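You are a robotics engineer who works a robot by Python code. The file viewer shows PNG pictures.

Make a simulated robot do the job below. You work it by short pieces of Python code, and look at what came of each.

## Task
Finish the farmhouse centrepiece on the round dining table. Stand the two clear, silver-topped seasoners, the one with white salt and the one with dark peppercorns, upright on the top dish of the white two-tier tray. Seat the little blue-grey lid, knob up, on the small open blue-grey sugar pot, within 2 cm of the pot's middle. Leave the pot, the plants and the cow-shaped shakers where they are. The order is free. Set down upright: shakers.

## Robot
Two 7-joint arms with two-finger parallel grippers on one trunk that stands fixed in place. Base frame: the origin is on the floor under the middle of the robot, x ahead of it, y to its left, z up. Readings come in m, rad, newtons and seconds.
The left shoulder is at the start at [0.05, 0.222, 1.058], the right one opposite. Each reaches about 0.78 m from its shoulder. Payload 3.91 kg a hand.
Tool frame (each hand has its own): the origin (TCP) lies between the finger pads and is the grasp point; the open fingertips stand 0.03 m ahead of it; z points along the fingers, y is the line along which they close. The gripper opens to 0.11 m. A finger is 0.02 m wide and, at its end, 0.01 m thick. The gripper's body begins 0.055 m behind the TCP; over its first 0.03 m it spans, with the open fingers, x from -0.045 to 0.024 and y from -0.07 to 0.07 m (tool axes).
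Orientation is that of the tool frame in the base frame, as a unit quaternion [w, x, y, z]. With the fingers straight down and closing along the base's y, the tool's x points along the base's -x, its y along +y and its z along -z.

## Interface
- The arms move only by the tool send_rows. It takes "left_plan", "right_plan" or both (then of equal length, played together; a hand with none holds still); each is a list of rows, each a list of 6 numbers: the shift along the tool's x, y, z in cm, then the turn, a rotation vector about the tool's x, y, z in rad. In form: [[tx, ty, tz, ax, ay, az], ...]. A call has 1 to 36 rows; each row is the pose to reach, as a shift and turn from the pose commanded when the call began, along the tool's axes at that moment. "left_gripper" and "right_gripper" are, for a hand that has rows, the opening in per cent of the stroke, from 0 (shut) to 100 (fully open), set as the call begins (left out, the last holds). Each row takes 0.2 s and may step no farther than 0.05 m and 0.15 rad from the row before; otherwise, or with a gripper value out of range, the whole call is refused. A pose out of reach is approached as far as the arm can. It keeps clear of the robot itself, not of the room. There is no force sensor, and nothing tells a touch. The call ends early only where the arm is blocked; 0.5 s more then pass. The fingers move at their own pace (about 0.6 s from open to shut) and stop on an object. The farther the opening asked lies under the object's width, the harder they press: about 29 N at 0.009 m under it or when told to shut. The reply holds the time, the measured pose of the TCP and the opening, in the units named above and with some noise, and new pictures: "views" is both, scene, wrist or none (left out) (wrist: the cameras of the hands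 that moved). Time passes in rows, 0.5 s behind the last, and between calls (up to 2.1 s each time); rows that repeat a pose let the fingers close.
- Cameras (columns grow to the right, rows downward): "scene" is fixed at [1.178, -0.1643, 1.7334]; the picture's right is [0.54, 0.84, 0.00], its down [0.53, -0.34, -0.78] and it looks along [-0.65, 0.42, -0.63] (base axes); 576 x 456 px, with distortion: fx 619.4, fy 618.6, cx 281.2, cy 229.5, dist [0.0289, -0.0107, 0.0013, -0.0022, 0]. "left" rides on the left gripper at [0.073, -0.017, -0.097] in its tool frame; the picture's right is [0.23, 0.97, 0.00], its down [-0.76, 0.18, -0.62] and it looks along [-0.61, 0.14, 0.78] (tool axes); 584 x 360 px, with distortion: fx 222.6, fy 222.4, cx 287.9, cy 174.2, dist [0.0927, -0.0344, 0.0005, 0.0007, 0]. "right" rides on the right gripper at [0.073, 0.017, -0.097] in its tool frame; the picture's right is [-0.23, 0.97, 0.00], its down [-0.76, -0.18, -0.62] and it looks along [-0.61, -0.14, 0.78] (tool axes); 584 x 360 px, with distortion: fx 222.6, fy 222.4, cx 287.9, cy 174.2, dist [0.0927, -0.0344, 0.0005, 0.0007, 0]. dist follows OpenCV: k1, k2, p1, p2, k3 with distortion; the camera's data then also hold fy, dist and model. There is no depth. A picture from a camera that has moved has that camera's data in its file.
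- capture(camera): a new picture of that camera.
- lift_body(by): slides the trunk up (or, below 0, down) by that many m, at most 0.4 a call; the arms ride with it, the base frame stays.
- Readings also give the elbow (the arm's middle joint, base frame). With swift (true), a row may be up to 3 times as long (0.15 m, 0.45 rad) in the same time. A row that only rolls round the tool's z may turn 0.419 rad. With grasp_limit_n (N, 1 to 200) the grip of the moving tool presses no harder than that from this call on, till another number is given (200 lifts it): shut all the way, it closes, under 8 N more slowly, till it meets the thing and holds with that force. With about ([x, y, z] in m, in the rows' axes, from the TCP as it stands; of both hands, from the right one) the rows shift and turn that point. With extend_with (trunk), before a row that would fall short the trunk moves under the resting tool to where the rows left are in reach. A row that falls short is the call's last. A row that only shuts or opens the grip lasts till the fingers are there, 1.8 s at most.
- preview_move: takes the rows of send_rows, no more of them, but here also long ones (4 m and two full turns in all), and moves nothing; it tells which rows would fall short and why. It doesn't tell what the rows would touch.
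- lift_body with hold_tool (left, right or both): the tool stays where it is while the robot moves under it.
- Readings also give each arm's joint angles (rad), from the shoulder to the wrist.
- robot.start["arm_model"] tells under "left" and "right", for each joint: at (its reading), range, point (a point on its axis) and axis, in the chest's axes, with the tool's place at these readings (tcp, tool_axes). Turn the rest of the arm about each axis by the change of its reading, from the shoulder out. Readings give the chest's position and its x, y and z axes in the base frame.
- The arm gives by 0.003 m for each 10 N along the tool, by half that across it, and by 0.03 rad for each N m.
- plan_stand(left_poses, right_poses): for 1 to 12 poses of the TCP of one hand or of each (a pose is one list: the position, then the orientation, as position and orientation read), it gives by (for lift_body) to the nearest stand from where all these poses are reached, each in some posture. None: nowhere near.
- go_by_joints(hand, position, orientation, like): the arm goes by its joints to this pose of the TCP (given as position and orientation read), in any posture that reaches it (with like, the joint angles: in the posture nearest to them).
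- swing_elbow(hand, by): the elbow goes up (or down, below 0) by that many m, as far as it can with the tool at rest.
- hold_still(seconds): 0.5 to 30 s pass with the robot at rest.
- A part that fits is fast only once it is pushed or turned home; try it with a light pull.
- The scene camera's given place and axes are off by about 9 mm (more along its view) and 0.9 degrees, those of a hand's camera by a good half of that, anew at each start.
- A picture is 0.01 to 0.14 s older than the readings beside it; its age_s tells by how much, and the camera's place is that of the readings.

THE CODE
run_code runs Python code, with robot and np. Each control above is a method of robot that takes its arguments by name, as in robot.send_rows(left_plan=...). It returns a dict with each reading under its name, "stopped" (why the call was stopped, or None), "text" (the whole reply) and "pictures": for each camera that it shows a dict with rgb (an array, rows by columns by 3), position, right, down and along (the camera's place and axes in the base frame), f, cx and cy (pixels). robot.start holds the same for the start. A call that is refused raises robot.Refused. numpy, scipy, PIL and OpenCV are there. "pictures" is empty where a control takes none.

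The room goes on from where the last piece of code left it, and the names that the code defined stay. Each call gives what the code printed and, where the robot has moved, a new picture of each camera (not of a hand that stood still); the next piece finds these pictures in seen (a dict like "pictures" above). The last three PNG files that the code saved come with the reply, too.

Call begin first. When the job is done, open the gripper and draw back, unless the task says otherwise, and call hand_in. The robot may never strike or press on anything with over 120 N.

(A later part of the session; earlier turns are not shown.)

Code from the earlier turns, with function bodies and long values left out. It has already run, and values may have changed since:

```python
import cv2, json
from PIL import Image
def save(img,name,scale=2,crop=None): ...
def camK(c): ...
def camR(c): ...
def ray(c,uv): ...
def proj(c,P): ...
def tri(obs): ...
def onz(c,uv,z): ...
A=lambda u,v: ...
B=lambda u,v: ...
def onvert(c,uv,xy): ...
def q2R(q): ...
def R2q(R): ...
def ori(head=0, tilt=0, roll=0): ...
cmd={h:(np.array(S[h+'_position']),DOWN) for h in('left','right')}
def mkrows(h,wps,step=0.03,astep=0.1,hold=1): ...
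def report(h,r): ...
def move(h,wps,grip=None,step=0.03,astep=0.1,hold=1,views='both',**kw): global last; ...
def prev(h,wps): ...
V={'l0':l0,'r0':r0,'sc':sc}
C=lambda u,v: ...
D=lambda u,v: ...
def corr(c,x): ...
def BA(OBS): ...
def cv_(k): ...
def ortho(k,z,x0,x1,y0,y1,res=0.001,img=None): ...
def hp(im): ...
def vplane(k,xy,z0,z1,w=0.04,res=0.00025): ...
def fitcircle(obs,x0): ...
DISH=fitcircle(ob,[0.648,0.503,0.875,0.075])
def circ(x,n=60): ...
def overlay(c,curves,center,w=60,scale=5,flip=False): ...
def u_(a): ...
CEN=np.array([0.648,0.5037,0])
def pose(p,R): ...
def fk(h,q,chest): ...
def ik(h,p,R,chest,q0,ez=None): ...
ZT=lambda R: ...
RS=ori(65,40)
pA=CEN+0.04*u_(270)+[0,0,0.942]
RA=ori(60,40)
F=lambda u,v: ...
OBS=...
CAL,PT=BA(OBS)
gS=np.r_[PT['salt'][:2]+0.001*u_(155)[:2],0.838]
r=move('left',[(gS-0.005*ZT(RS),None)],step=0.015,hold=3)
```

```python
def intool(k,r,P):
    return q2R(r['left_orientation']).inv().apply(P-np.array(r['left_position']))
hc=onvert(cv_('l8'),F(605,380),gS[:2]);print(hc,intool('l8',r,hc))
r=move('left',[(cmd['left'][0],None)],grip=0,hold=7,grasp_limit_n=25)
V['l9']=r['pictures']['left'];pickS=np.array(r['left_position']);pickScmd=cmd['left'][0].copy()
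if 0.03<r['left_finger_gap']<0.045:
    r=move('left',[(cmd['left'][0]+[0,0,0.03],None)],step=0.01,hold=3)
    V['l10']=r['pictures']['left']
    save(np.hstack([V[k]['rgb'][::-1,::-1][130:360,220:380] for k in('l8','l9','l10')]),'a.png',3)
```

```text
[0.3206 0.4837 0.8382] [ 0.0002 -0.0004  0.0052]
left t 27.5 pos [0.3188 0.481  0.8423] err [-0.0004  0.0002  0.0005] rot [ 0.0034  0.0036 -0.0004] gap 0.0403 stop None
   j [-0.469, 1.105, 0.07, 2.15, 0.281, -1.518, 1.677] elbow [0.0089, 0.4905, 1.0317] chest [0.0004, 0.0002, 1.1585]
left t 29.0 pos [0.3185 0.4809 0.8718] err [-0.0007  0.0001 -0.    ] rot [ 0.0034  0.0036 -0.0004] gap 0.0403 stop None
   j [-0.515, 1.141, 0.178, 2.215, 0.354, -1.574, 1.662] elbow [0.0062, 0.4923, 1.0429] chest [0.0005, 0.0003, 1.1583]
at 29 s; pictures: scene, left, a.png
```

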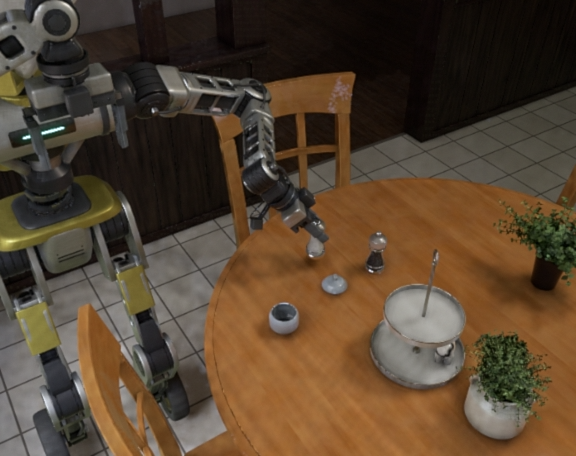

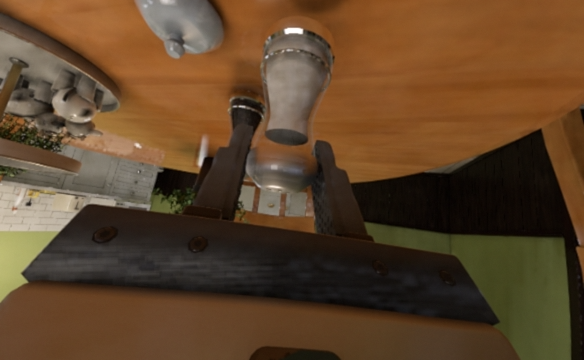

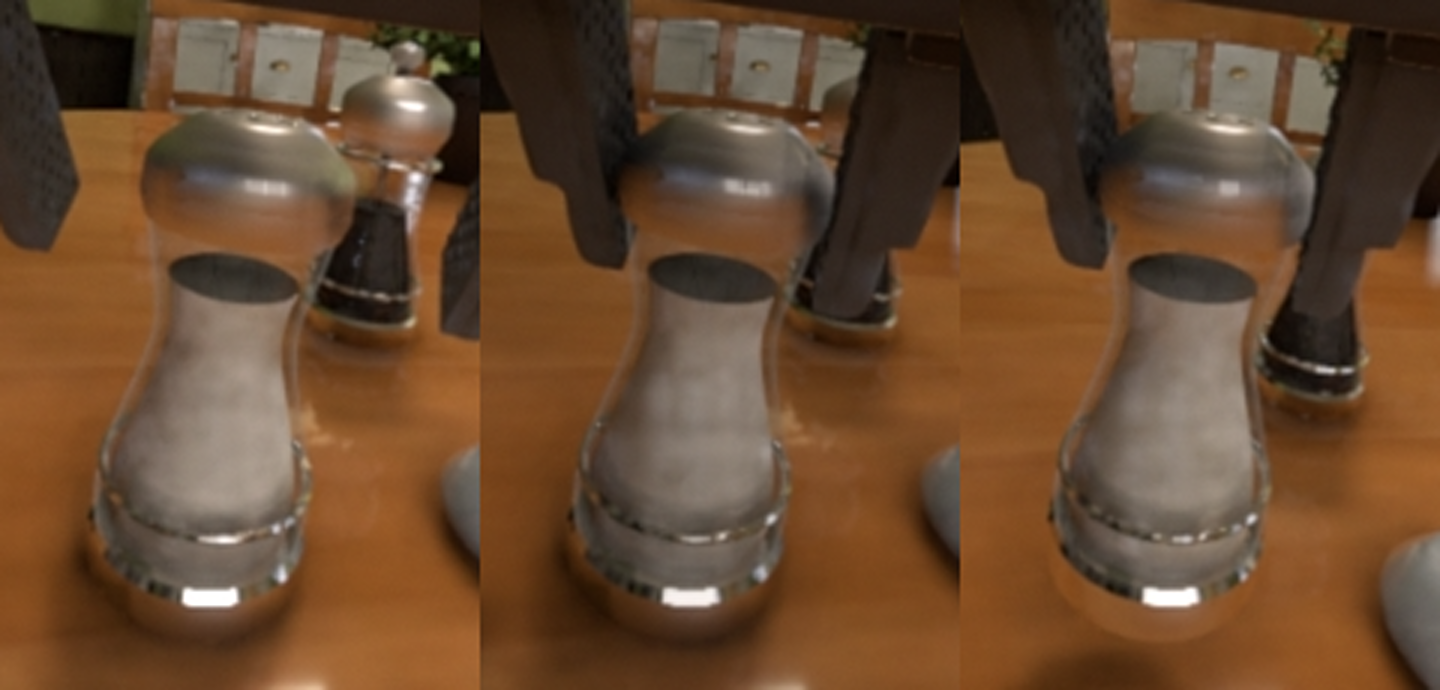

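```python
G=lambda x,y:(583-(220+(x-960+.5)/3-.5),359-(130+(y+.5)/3-.5))
pts=[G(*p) for p in [(1075,600),(1110,630),(1165,641),(1215,625),(1245,590)]]
for rr in (0.018,0.02,0.021):
    zs=[]
    for uv in pts:
        o,d=ray(cv_('l10'),uv);a=d[:2]@d[:2];w=o[:2]-gS[:2];b=2*w@d[:2];c_=w@w-rr**2;disc=b*b-4*a*c_
        zs.append((o+d*(-b-np.sqrt(disc))/(2*a))[2]-0.03 if disc>0 else np.nan)
    print(rr,np.array(zs))
offS=RS.inv().apply(gS-pickScmd)
gA=CEN+0.04*u_(270)+[0,0,0.838+0.105]
tA=gA-RA.apply(offS)
r=move('left',[(cmd['left'][0]+[0,0,0.125],None),(tA+[0,0,0.045]-0.06*u_(40),RA)],step=0.025,hold=3)
V['l11']=r['pictures']['left']
save(V['l11']['rgb'][::-1,::-1],'b.png',2)
save(r['pictures']['scene']['rgb'],'a.png',5,(310,200,490,400))
```

```text
0.018 [0.7515 0.7518 0.7518 0.7504    nan]
0.02 [0.7548 0.7541 0.754  0.7539    nan]
0.021 [0.7562 0.7552 0.7551 0.7555 0.7558]
left t 33.1 pos [0.6012 0.4224 0.993 ] err [0.0008 0.0001 0.0012] rot [-0.0007  0.0024 -0.0012] gap 0.0403 stop None
   j [-1.143, 2.519, 0.667, 1.244, 1.381, -1.114, 1.723] elbow [0.2854, 0.3869, 1.2534] chest [0.0005, -0.0012, 1.1629]
at 33 s; pictures: scene, left, b.png, a.png
```

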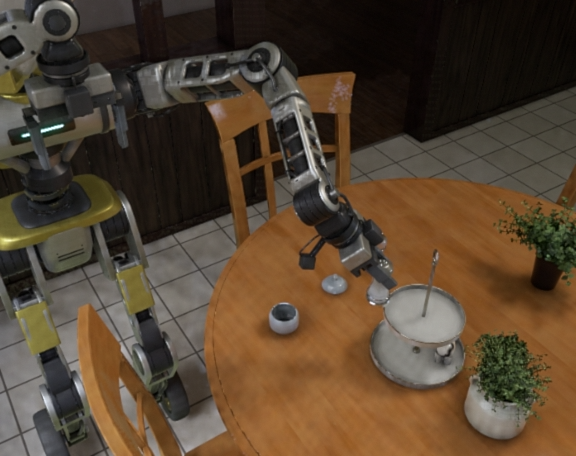

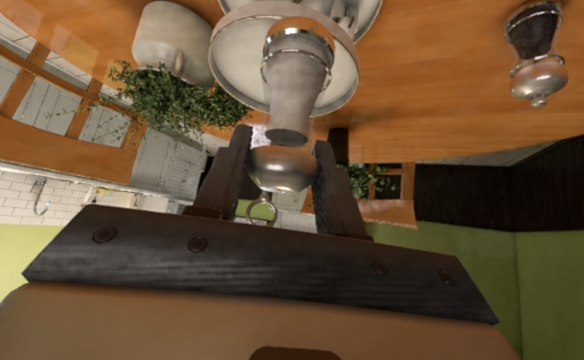

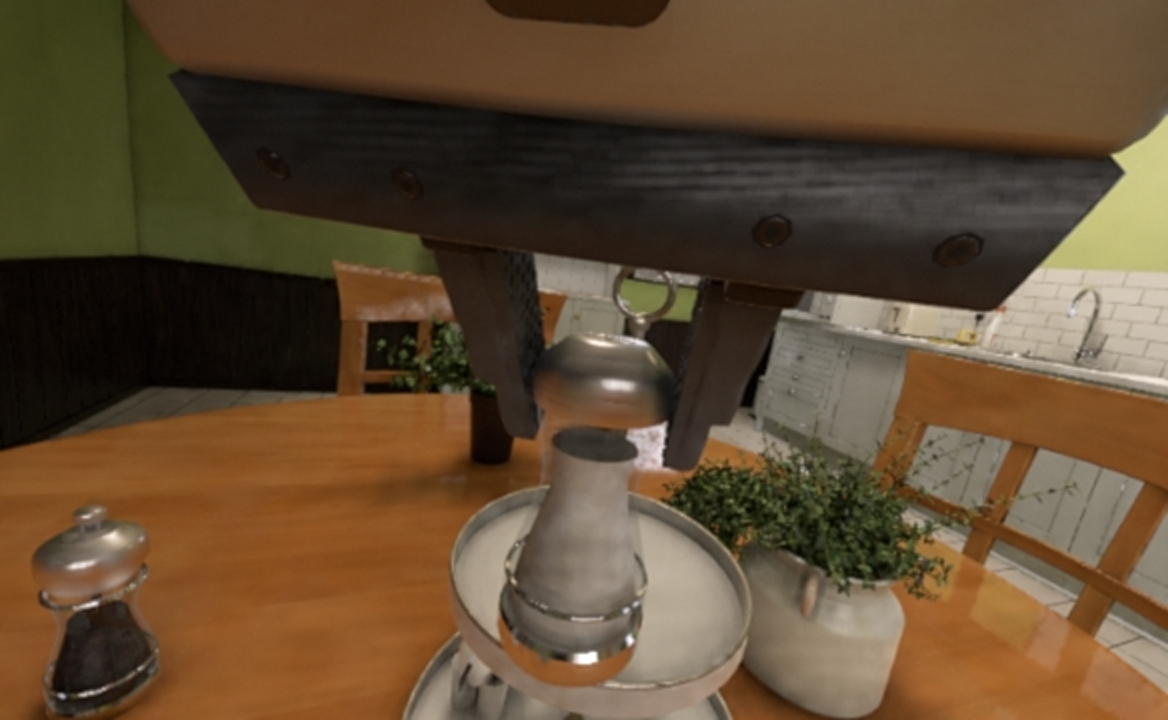

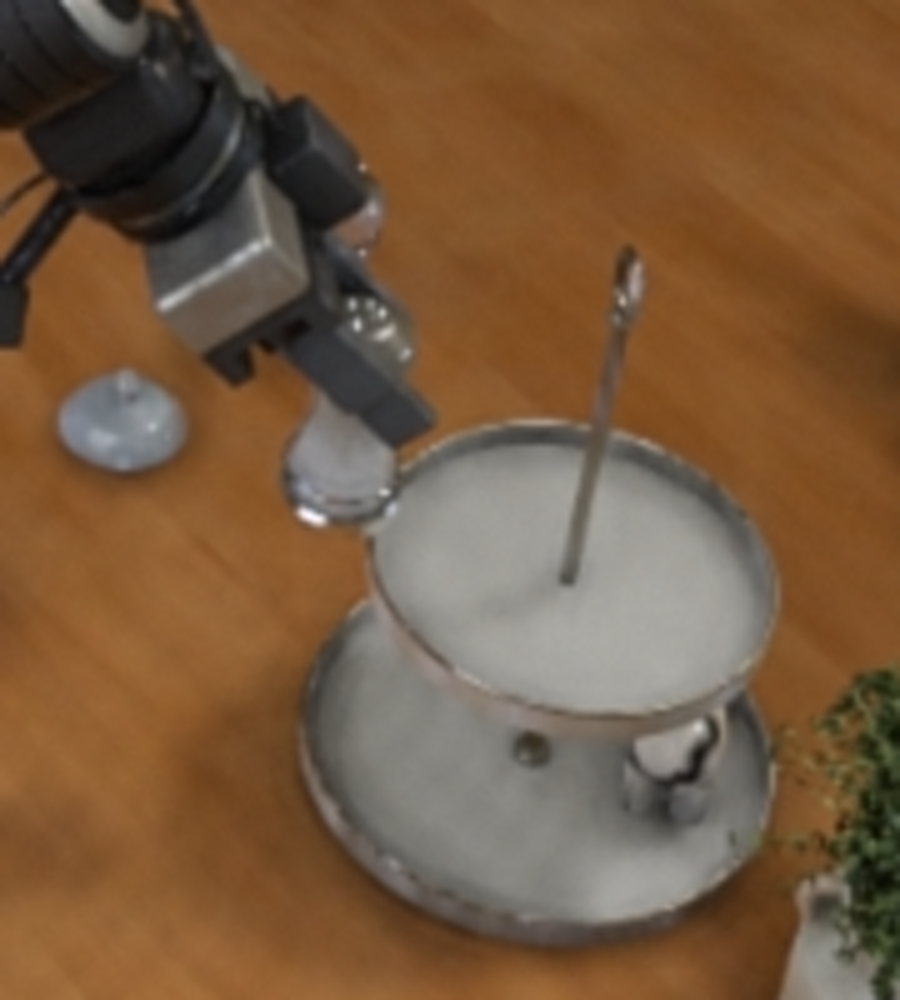

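```python
prev('left',[(tA+[0,0,0.04],None),(tA,None)])
ch=np.array(r['chest position']);qcur=np.array(r['left_joint angles'])
for P in [(0.40,0.44,1.0),(0.45,0.43,1.0),(0.5,0.42,1.0)]:
    qa,e,el=ik('left',np.array(P),RA,ch,np.array([-0.7,1.9,0.5,2.0,1.0,-1.3,1.7]));print('hi',qa,e,el)
    qb,e,el=ik('left',np.array(P),RA,ch,np.array([0.6,1.0,-0.5,2.0,0.7,-1.8,1.2]),1.08);print('lo',qb,e,el)
    for t in np.linspace(0,1,5):
        p_,R_,_=fk('left',qa+(qb-qa)*t,ch);print('  ',p_,np.degrees(np.arccos((R_*RA.inv()).apply([0,0,1])[2])).round(1))
```

```text
left hand would fall short: row 1, 2, 3 (row 1: joint 1, 2 at its end (1 is at the shoulder); short by 0.011 m and 0.0 rad; another posture of the arm reaches the last pose; with extend_with the robot looks for a place from which the rows are in reach)
hi [-0.6588  1.845   0.4856  2.1646  0.9646 -1.4893  1.9075] 3.7436185355303125e-06 [0.1193 0.505  1.2229]
lo [ 0.4607  1.2471 -0.381   2.1647  0.6591 -1.8711  1.5493] 6.619668908388343e-06 [0.1124 0.5008 1.08  ]
   [0.4  0.44 1.  ] 0.0
   [0.379  0.4795 1.0095] 2.1
   [0.3686 0.4904 1.0043] 1.5
   [0.3762 0.4754 0.9967] 0.2
   [0.4  0.44 1.  ] 0.0
hi [-0.809   2.0605  0.5673  1.9829  1.0681 -1.3684  1.9536] 4.631587547400433e-06 [0.1703 0.4786 1.2538]
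lo [ 0.8068  1.1413 -0.7094  1.9831  0.6308 -1.8596  1.532 ] 6.1684323318667076e-06 [0.1591 0.4862 1.0799]
   [0.45 0.43 1.  ] 0.0
   [0.4021 0.5219 1.0268] 4.4
   [0.3741 0.5446 1.0064] 1.8
   [0.3953 0.507  0.983 ] 1.7
   [0.45 0.43 1.  ] 0.0
hi [-0.9354  2.2223  0.6445  1.7799  1.1542 -1.2933  1.9292] 6.078835308404945e-06 [0.2129 0.4504 1.2628]
lo [ 0.9923  1.0081 -0.868   1.7801  0.5922 -1.8296  1.4921] 7.124665864693932e-06 [0.2013 0.4646 1.0798]
   [0.5  0.42 1.  ] 0.0
   [0.4216 0.5699 1.0508] 6.9
   [0.3698 0.6052 1.0071] 1.8
   [0.4108 0.541  0.9616] 4.3
   [0.5  0.42 1.  ] 0.0
at 33 s; pictures: scene
```

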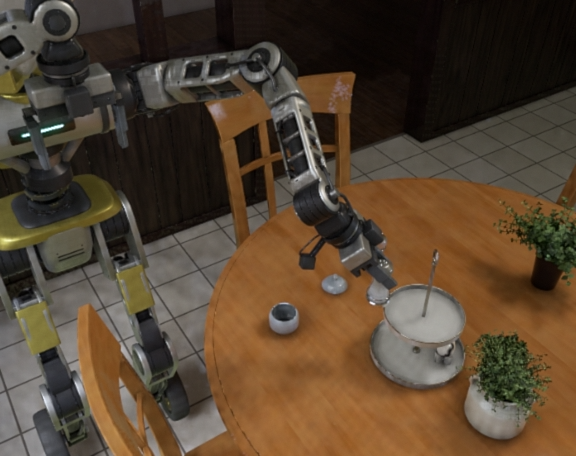

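```python
r=move('left',[((0.40,0.44,1.01),RA)],step=0.025,hold=2,views=None)
r=robot.go_by_joints(hand='left',position=[0.40,0.44,1.01],orientation=[float(x) for x in R2q(RA)],like=[0.6,1.25,-0.5,2.165,0.66,-1.87,1.55]);report('left',r)
prev('left',[(tA+[0,0,0.045]-0.06*u_(40),RA),(tA+[0,0,0.04],None),(tA,None)])
```

```text
left t 35.5 pos [0.4005 0.4399 1.0101] err [ 0.0005 -0.0001  0.0001] rot [0.0003 0.0029 0.0011] gap 0.0403 stop None
   j [-0.508, 1.937, 0.319, 2.166, 1.037, -1.422, 1.943] elbow [0.1213, 0.4995, 1.2529] chest [0.0006, -0.0012, 1.1629]
left t 38.0 pos [0.4007 0.4401 1.0104] err [0.0007 0.0001 0.0004] rot [-0.0021  0.0007  0.0047] gap 0.0403 stop None
   j [0.543, 1.271, -0.438, 2.164, 0.702, -1.881, 1.562] elbow [0.114, 0.5029, 1.0901] chest [0.0004, -0.0004, 1.1618]
every row is in reach
at 38 s; pictures: scene, left
```

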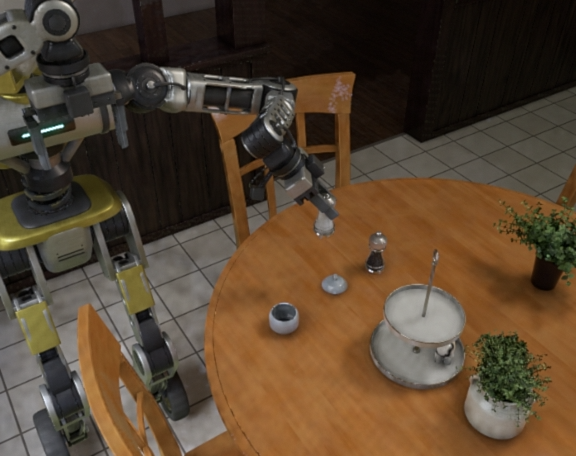

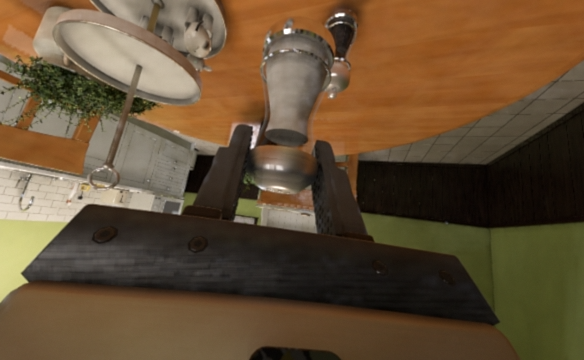

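```python
V['l12']=r['pictures']['left'] if 'left' in r['pictures'] else seen['left']
r=move('left',[(tA+[0,0,0.045]-0.06*u_(40),RA)],step=0.025,hold=2)
V['l13']=r['pictures']['left']
if r['left_joint angles'][0]>0:
    r=move('left',[(tA+[0,0,0.03],RA)],step=0.012,hold=3)
    V['l14']=r['pictures']['left'];V['s14']=r['pictures']['scene']
    Image.fromarray(np.hstack([overlay(cv_(k),[circ(DISH),circ([*CEN[:2],0.861,0.071]),circ([*gA[:2],0.861,0.021],20)],[*CEN[:2],0.89],w,s,fl) for k,w,s,fl in[('l14',140,3,True),('s14',70,6,False)]])).save('a.png')
```

```text
left t 40.3 pos [0.6021 0.4235 0.9932] err [0.0017 0.0012 0.0014] rot [ 0.0043 -0.0013 -0.0032] gap 0.0403 stop None
   j [1.072, 0.653, -0.744, 1.244, 0.321, -1.688, 1.225] elbow [0.273, 0.3927, 1.0604] chest [0.0004, 0.0003, 1.1625]
left t 42.1 pos [0.6465 0.4619 0.9774] err [0.0001 0.001  0.0006] rot [ 0.0018 -0.0006 -0.0035] gap 0.0403 stop None
   j [1.197, 0.536, -0.761, 0.815, 0.283, -1.438, 1.11] elbow [0.2975, 0.3648, 1.0802] chest [0.0005, 0.0003, 1.1625]
at 42 s; pictures: scene, left, a.png
```

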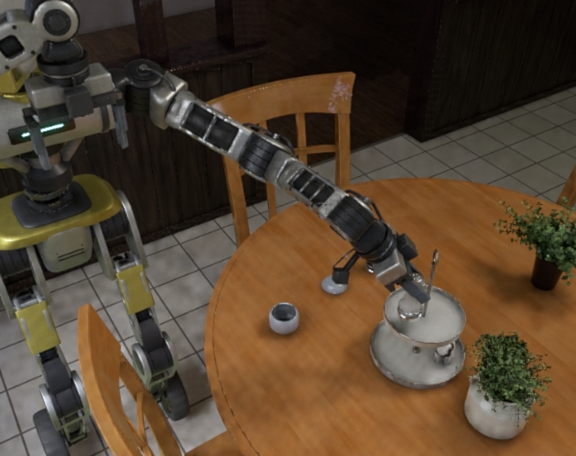

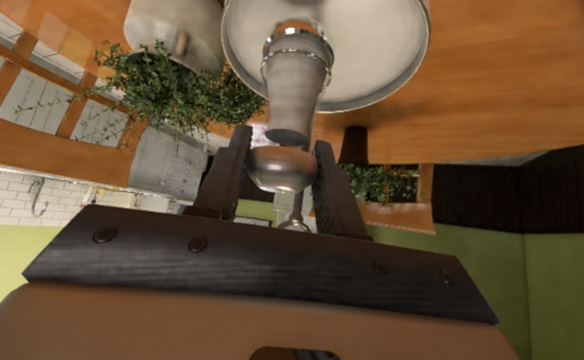

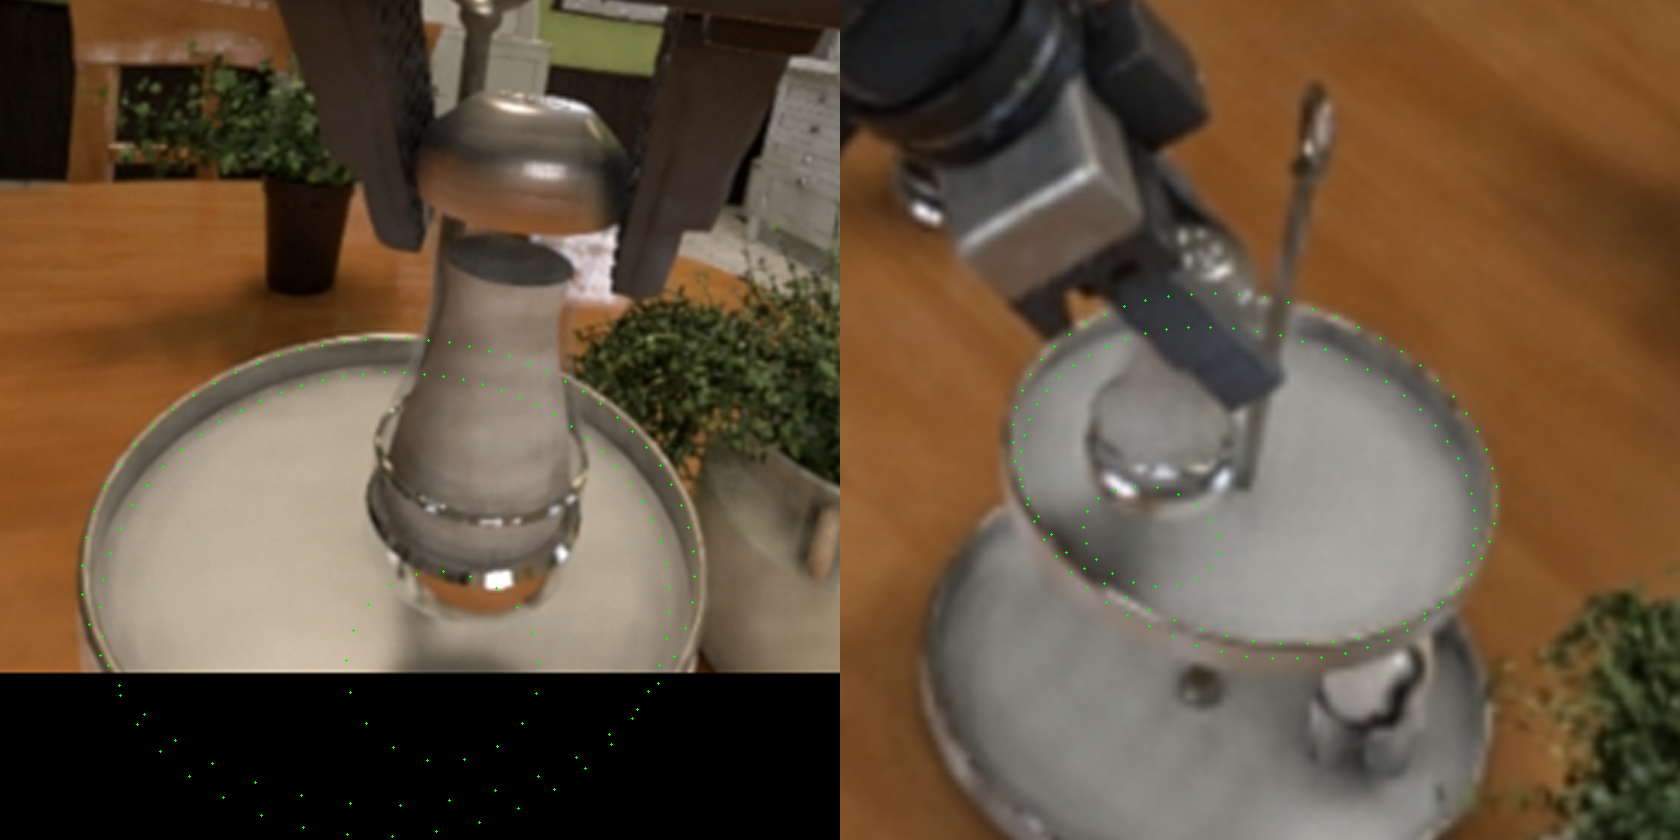

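```python
def shift(a,b,box):
    x0,y0,x1,y1=box
    ga=cv2.cvtColor(a,cv2.COLOR_RGB2GRAY).astype(np.float32);gb=cv2.cvtColor(b,cv2.COLOR_RGB2GRAY).astype(np.float32)
    m=np.zeros(ga.shape,np.uint8);m[y0:y1,x0:x1]=255
    W=np.eye(2,3,dtype=np.float32)
    try:
        cc,W=cv2.findTransformECC(ga,gb,W,cv2.MOTION_TRANSLATION,(3,100,1e-6),m,3);return W[:,2].round(2)
    except Exception as e: return None
seq=[]
for dz in (0.008,0.005,0.0035,0.002):
    r=move('left',[(tA+[0,0,dz],RA)],step=0.008,hold=2)
    im=r['pictures']['left']['rgb'];seq.append(im)
    if len(seq)>1: print(dz,'dish',shift(seq[-2],im,(335,95,420,135)),'salt',shift(seq[0],im,(270,100,310,190)))
save(np.hstack([im[::-1,::-1][170:360,210:370] for im in seq]),'a.png',2.5)
```

```text
left t 43.2 pos [0.6468 0.4606 0.9547] err [ 0.0004 -0.0003 -0.0001] rot [ 0.0018 -0.0006 -0.0035] gap 0.0403 stop None
   j [1.159, 0.532, -0.759, 0.806, 0.274, -1.401, 1.133] elbow [0.2979, 0.3607, 1.0709] chest [0.0004, 0.0003, 1.1625]
left t 43.9 pos [0.6474 0.4611 0.9521] err [0.001  0.0002 0.0003] rot [ 0.0018 -0.0006 -0.0035] gap 0.0403 stop None
   j [1.155, 0.531, -0.759, 0.803, 0.272, -1.396, 1.134] elbow [0.2977, 0.3652, 1.0697] chest [0.0005, 0.0003, 1.1625]
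0.005 dish [0.58 1.93] salt [0.07 0.22]
left t 44.6 pos [0.6469 0.4599 0.9494] err [ 0.0005 -0.001  -0.0009] rot [ 0.0018 -0.0006 -0.0035] gap 0.0403 stop None
   j [1.155, 0.525, -0.761, 0.792, 0.271, -1.388, 1.134] elbow [0.2995, 0.3583, 1.0734] chest [0.0005, 0.0003, 1.1625]
0.0035 dish [3.05 1.44] salt [0.23 0.2 ]
left t 45.3 pos [0.6461 0.4608 0.9491] err [-0.0003 -0.0001  0.0003] rot [ 0.0018 -0.0006 -0.0035] gap 0.0403 stop None
   j [1.152, 0.527, -0.759, 0.792, 0.271, -1.386, 1.136] elbow [0.2984, 0.3585, 1.0708] chest [0.0005, 0.0002, 1.1625]
0.002 dish [-0.17  1.02] salt [0.28 0.1 ]
at 45 s; pictures: scene, left, a.png
```

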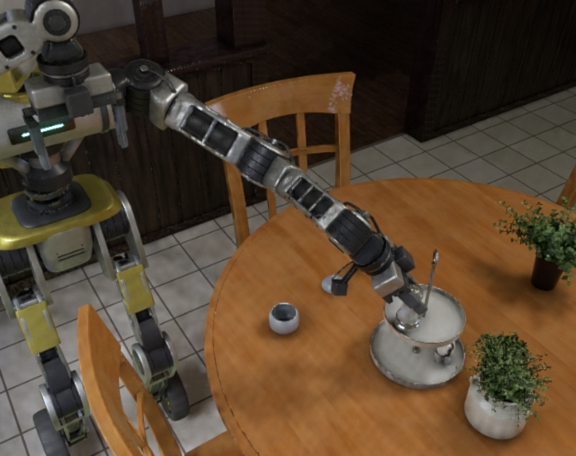

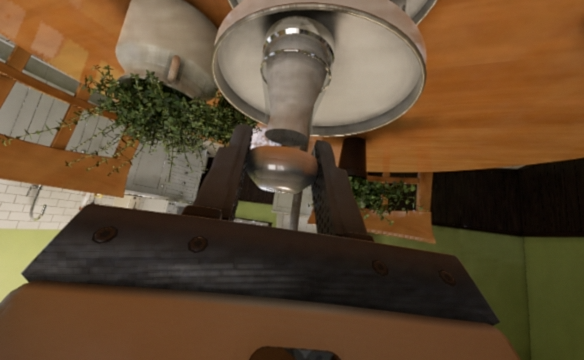

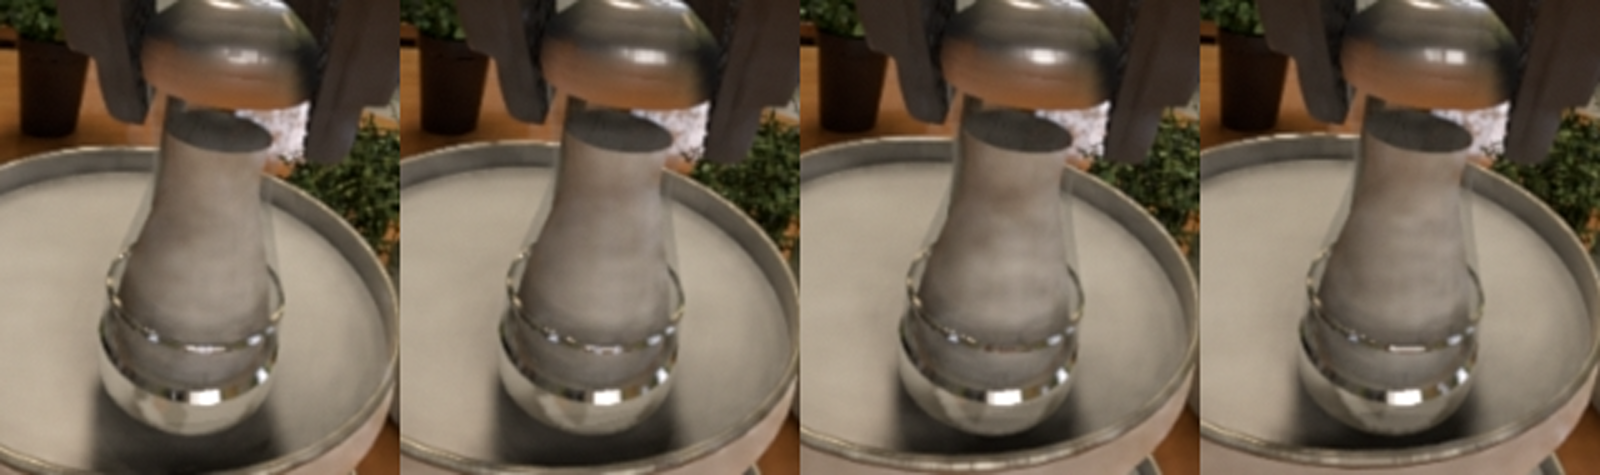

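```python
for dz in (0.0005,-0.001):
    r=move('left',[(tA+[0,0,dz],RA)],step=0.008,hold=3)
    im=r['pictures']['left']['rgb'];seq.append(im)
    print(dz,'dish',shift(seq[-2],im,(335,95,430,140)),'salt',shift(seq[0],im,(270,100,310,190)),shift(seq[0],im,(265,20,330,60)))
save(np.hstack([im[::-1,::-1][170:360,210:370] for im in seq[-3:]]),'a.png',3)
```

```text
left t 46.2 pos [0.6449 0.4611 0.9466] err [-0.0015  0.0002 -0.0007] rot [ 0.0018 -0.0006 -0.0035] gap 0.0403 stop None
   j [1.145, 0.531, -0.759, 0.805, 0.271, -1.389, 1.14] elbow [0.2965, 0.3598, 1.0691] chest [0.0005, 0.0003, 1.1625]
0.0005 dish [-1.12  1.32] salt [0.03 0.08] [0.15 0.45]
left t 47.1 pos [0.6465 0.4601 0.947 ] err [ 0.0001 -0.0008  0.0012] rot [ 0.003   0.001  -0.0038] gap 0.0403 stop None
   j [1.148, 0.525, -0.761, 0.794, 0.267, -1.384, 1.138] elbow [0.2994, 0.3615, 1.0662] chest [0.0003, 0.0002, 1.1625]
-0.001 dish [1.25 0.12] salt [0.32 0.24] [0.24 0.4 ]
at 47 s; pictures: scene, a.png
```

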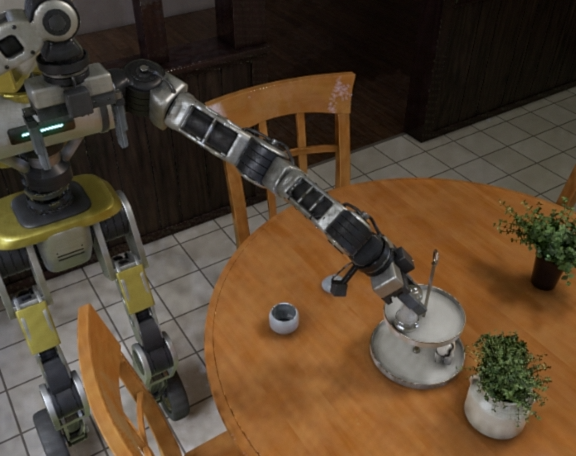

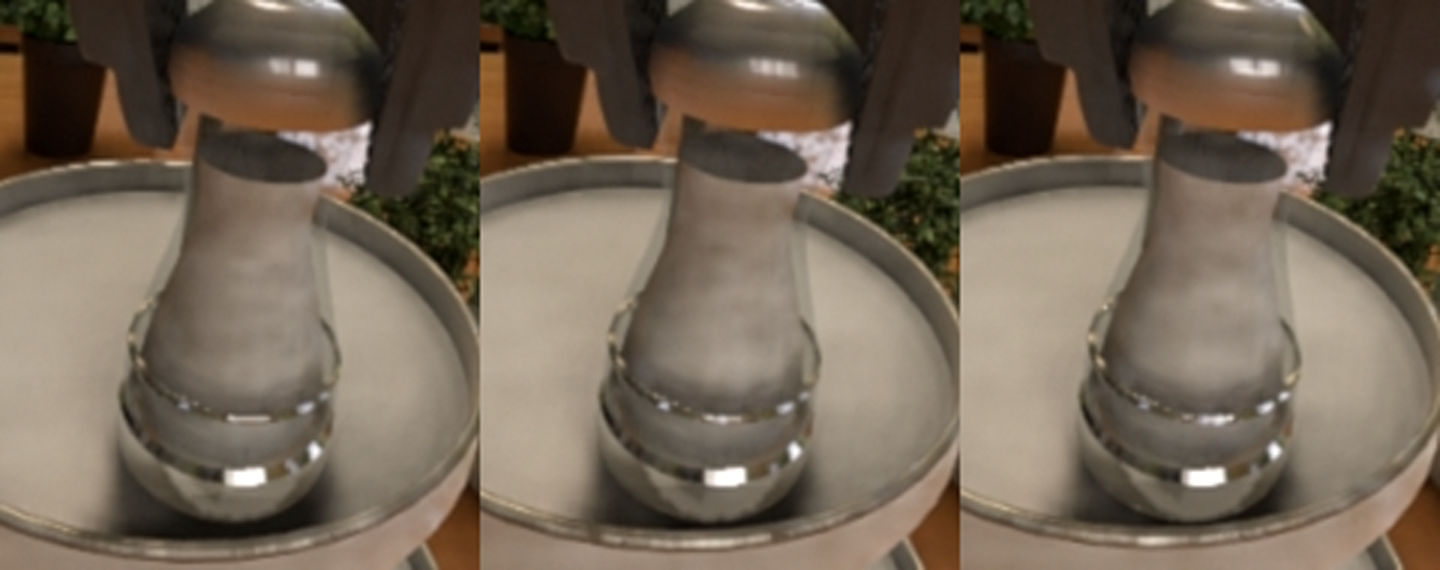

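```python
r=move('left',[(tA+[0,0,-0.002],RA)],step=0.008,hold=3)
im=r['pictures']['left']['rgb'];seq.append(im)
d=shift(seq[-2],im,(335,95,430,140));print('dish',d,'salt',shift(seq[0],im,(270,100,310,190)),shift(seq[0],im,(265,20,330,60)))
if d is not None and d[1]<0.6:
    r=move('left',[(tA+[0,0,-0.001],RA)],hold=1)
    r=move('left',[(cmd['left'][0],None)],grip=52,hold=4)
    seq.append(r['pictures']['left']['rgb'])
    print('salt',shift(seq[0],seq[-1],(270,100,310,190)),shift(seq[0],seq[-1],(265,20,330,60)))
save(np.hstack([im[::-1,::-1][170:360,210:370] for im in seq[-3:]]),'a.png',3)
```

```text
left t 48.0 pos [0.6465 0.4601 0.947 ] err [ 0.0001 -0.0008  0.0022] rot [ 0.003   0.001  -0.0038] gap 0.0403 stop None
   j [1.147, 0.527, -0.761, 0.794, 0.267, -1.384, 1.138] elbow [0.2994, 0.3615, 1.0662] chest [0.0002, 0.0001, 1.1625]
dish [0.13 0.06] salt [0.35 0.23] [0.33 0.38]
left t 48.5 pos [0.6464 0.4601 0.947 ] err [ 0.     -0.0008  0.0012] rot [ 0.003   0.001  -0.0038] gap 0.0403 stop None
   j [1.147, 0.527, -0.759, 0.794, 0.267, -1.384, 1.138] elbow [0.2994, 0.3615, 1.0662] chest [0.0002, 0.0001, 1.1625]
left t 49.9 pos [0.6457 0.462  0.9464] err [-0.0007  0.0011  0.0006] rot [ 0.003   0.001  -0.0038] gap 0.0571 stop None
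   j [1.148, 0.527, -0.759, 0.792, 0.267, -1.382, 1.138] elbow [0.2994, 0.3615, 1.0662] chest [0.0004, 0.0002, 1.1625]
salt [0.07 0.47] [0.09 0.18]
at 50 s; pictures: scene, left, a.png
```

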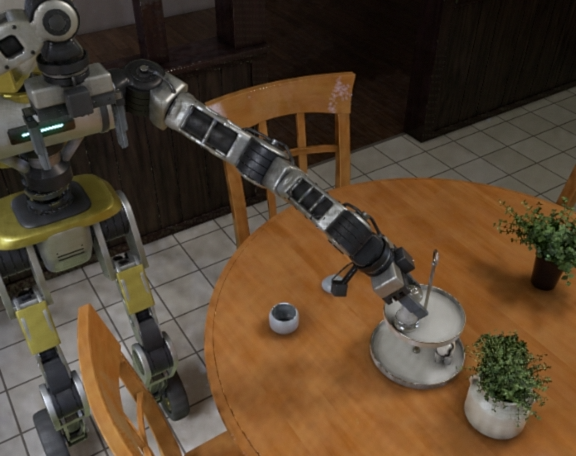

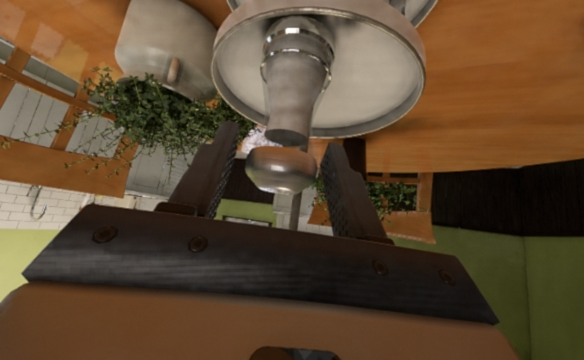

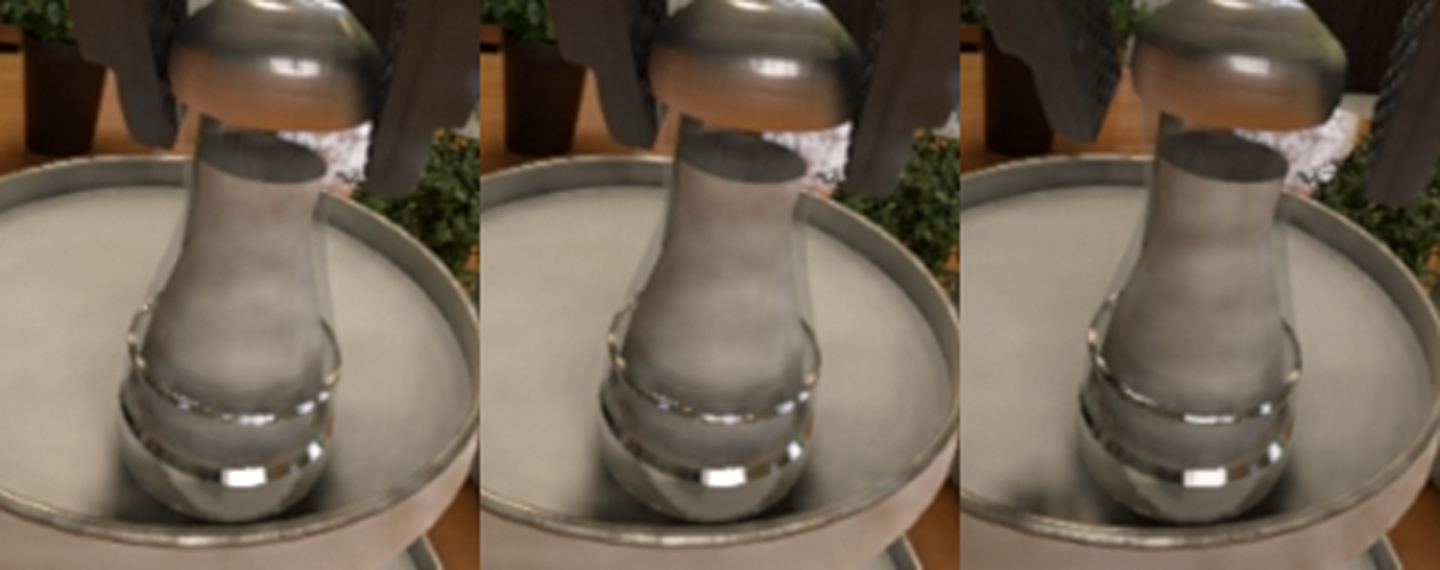

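```python
r=move('left',[(cmd['left'][0]-0.07*ZT(RA),None)],step=0.012,hold=2)
V['l15']=r['pictures']['left']
r=move('left',[((0.50,0.46,1.0),ori(65,40))],step=0.03,hold=2)
V['l16']=r['pictures']['left']
gP=np.r_[PT['pep'][:2],0.843]
ch=np.array(r['chest position'])
for hd in (40,55,70,85):
    for P in (gP,gP-0.065*ZT(ori(hd,40)),gP+[0,0,0.15]):
        q,e,el=ik('left',P,ori(hd,40),ch,np.array([0.2,1.2,-0.2,1.7,0.5,-1.4,1.2]),1.06);print(hd,q.round(2),round(e,3),el.round(3))
save(V['l15']['rgb'][::-1,::-1],'a.png',2)
```

```text
left t 51.8 pos [0.6234 0.4215 0.9993] err [-0.0005 -0.0004 -0.0002] rot [ 0.003   0.001  -0.0038] gap 0.0571 stop None
   j [1.15, 0.59, -0.773, 1.098, 0.309, -1.639, 1.196] elbow [0.2899, 0.374, 1.0709] chest [-0.0001, 0.0002, 1.1631]
left t 53.5 pos [0.4996 0.4593 0.9997] err [-0.0004 -0.0007 -0.0003] rot [-0.0003  0.0012 -0.    ] gap 0.0571 stop None
   j [0.845, 0.951, -0.616, 1.693, 0.459, -1.864, 1.374] elbow [0.1967, 0.458, 1.0536] chest [0.0001, 0.0006, 1.1617]
40 [-0.32  1.22  0.08  1.63  0.62 -0.88  1.01] 0.0 [0.037 0.503 1.06 ]
40 [ 2.24  1.85 -2.52  1.9   0.67 -0.96  1.13] 0.003 [0.004 0.512 1.105]
40 [-0.28  1.19  0.53  1.81  0.8  -1.34  0.72] 0.0 [0.039 0.503 1.06 ]
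55 [-0.09  1.24 -0.17  1.63  0.52 -1.08  1.33] 0.0 [0.061 0.503 1.06 ]
55 [ 2.11  1.62 -2.52  1.89  0.65 -1.1   1.6 ] 0.004 [0.055 0.521 1.146]
55 [-0.06  1.21  0.3   1.8   0.65 -1.5   1.  ] 0.0 [0.063 0.503 1.06 ]
70 [ 0.21  1.23 -0.46  1.57  0.51 -1.27  1.57] 0.0 [0.09 0.5  1.06]
70 [ 0.04  1.23 -0.19  1.82  0.51 -1.5   1.56] 0.0 [0.074 0.502 1.06 ]
70 [ 0.21  1.2   0.03  1.74  0.55 -1.68  1.23] 0.0 [0.092 0.5   1.06 ]
85 [ 0.49  1.19 -0.72  1.47  0.55 -1.44  1.77] 0.0 [0.121 0.494 1.06 ]
85 [ 0.44  1.19 -0.56  1.68  0.54 -1.67  1.77] 0.0 [0.116 0.495 1.06 ]
85 [ 0.46  1.16 -0.21  1.64  0.48 -1.84  1.43] 0.0 [0.123 0.494 1.06 ]
at 54 s; pictures: scene, left, a.png
```

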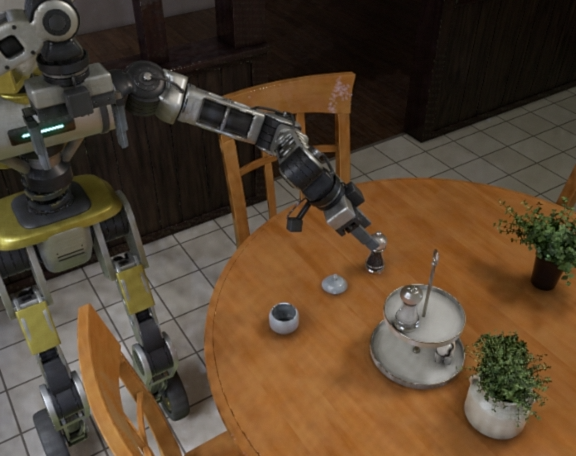

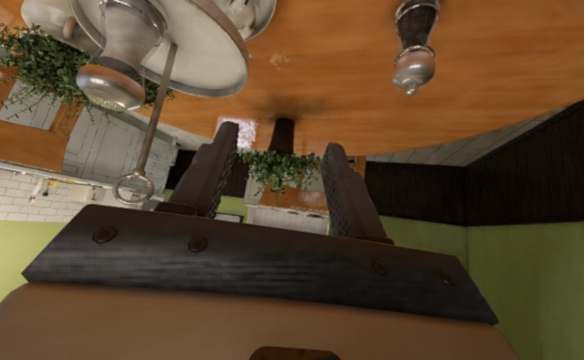

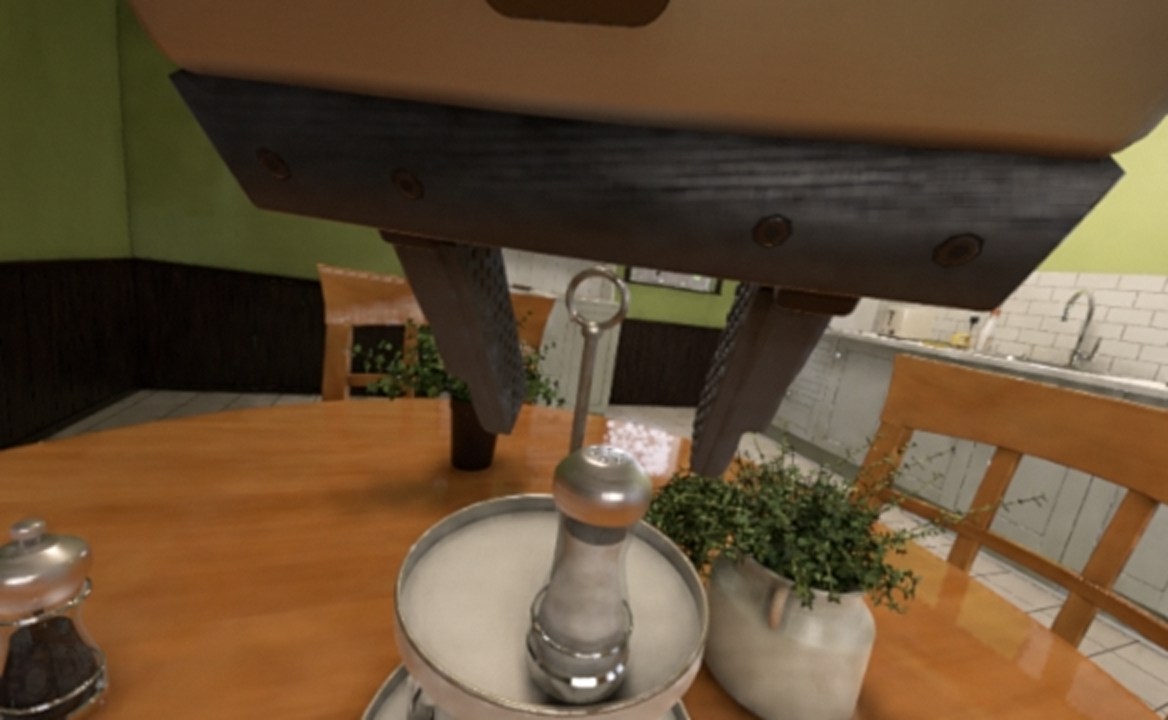

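```python
RP=ori(75,40)
r=move('left',[(gP-0.07*ZT(RP)+[0,0,0.06],RP),(gP-0.07*ZT(RP),None)],grip=75,hold=3)
V['l17']=r['pictures']['left']
Image.fromarray(np.hstack([vplane(k,PT['pep'][:2],0.72,0.88) for k in('l17','l16','l11','l7')])).save('a.png')
save(V['l17']['rgb'][::-1,::-1],'b.png',2)
```

```text
left t 55.8 pos [0.3986 0.5467 0.8982] err [-0.0001 -0.0006  0.0016] rot [-0.0036 -0.0001  0.0019] gap 0.0831 stop None
   j [0.297, 1.3, -0.496, 1.789, 0.583, -1.529, 1.712] elbow [0.0921, 0.5062, 1.0813] chest [0.0009, -0.0004, 1.1638]
at 56 s; pictures: scene, left, a.png, b.png
```

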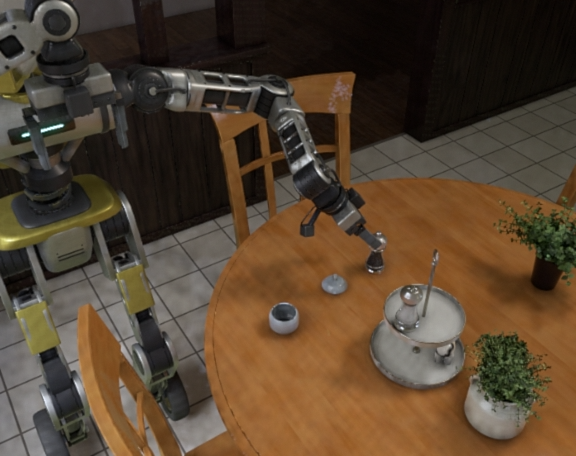

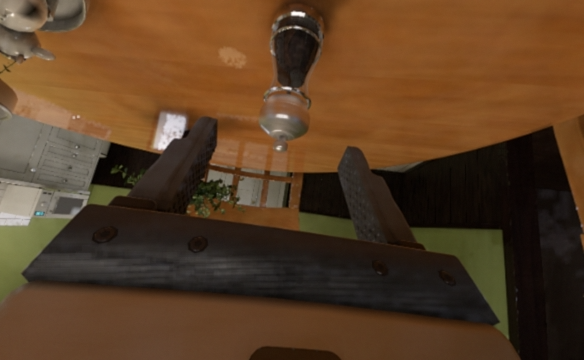

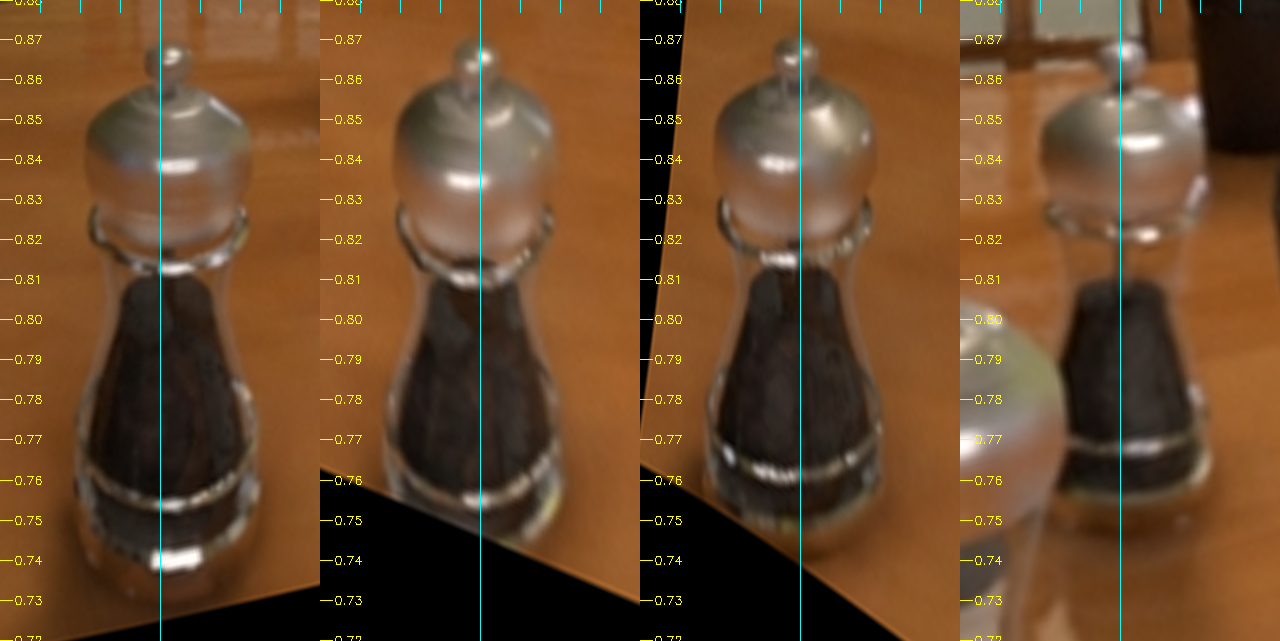

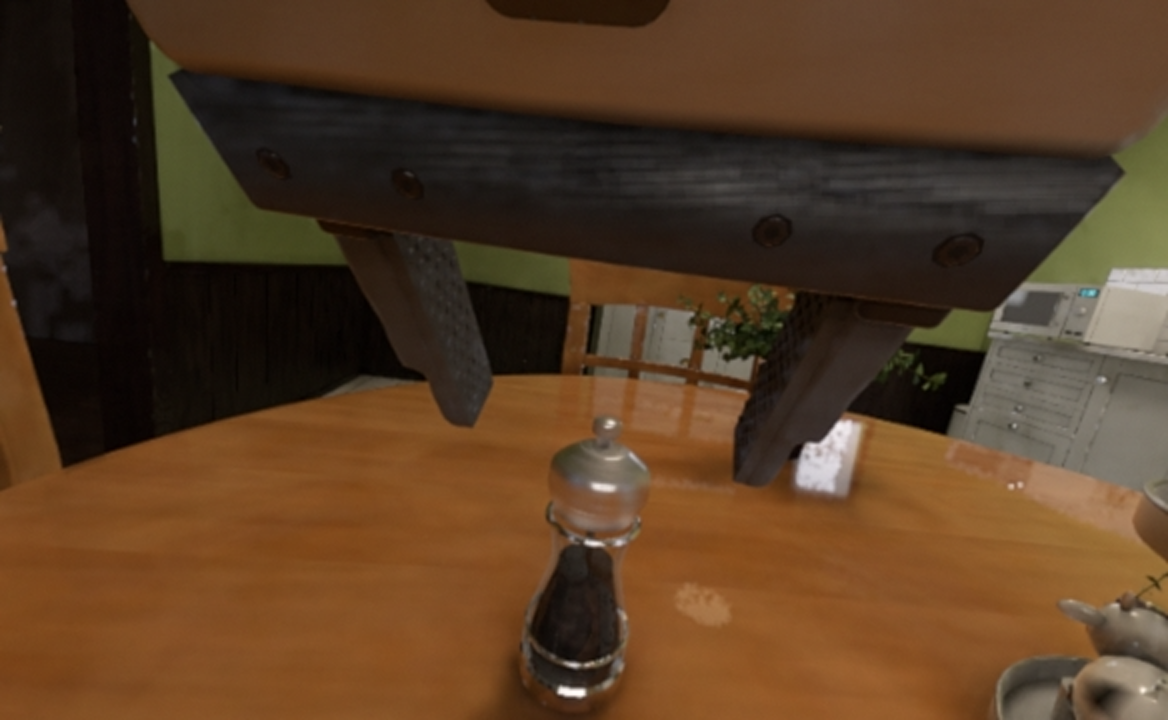

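```python
gP=np.array([0.4117,0.5882,0.8415])
r=move('left',[(gP-0.05*ZT(RP),None),(gP-0.005*ZT(RP),None)],step=0.015,hold=3)
V['l18']=r['pictures']['left']
Image.fromarray(np.hstack([vplane(k,gP[:2],0.72,0.88) for k in('l18','l17','l16','l11')])).save('a.png')
save(V['l18']['rgb'][::-1,::-1],'b.png',2)
```

```text
left t 57.5 pos [0.4116 0.5844 0.8456] err [ 0.0007 -0.0007  0.0003] rot [-0.0036 -0.0001  0.0019] gap 0.0831 stop None
   j [0.298, 1.201, -0.531, 1.553, 0.503, -1.358, 1.637] elbow [0.1016, 0.4915, 1.0554] chest [0.0009, -0.0005, 1.1638]
at 58 s; pictures: scene, left, a.png, b.png
```

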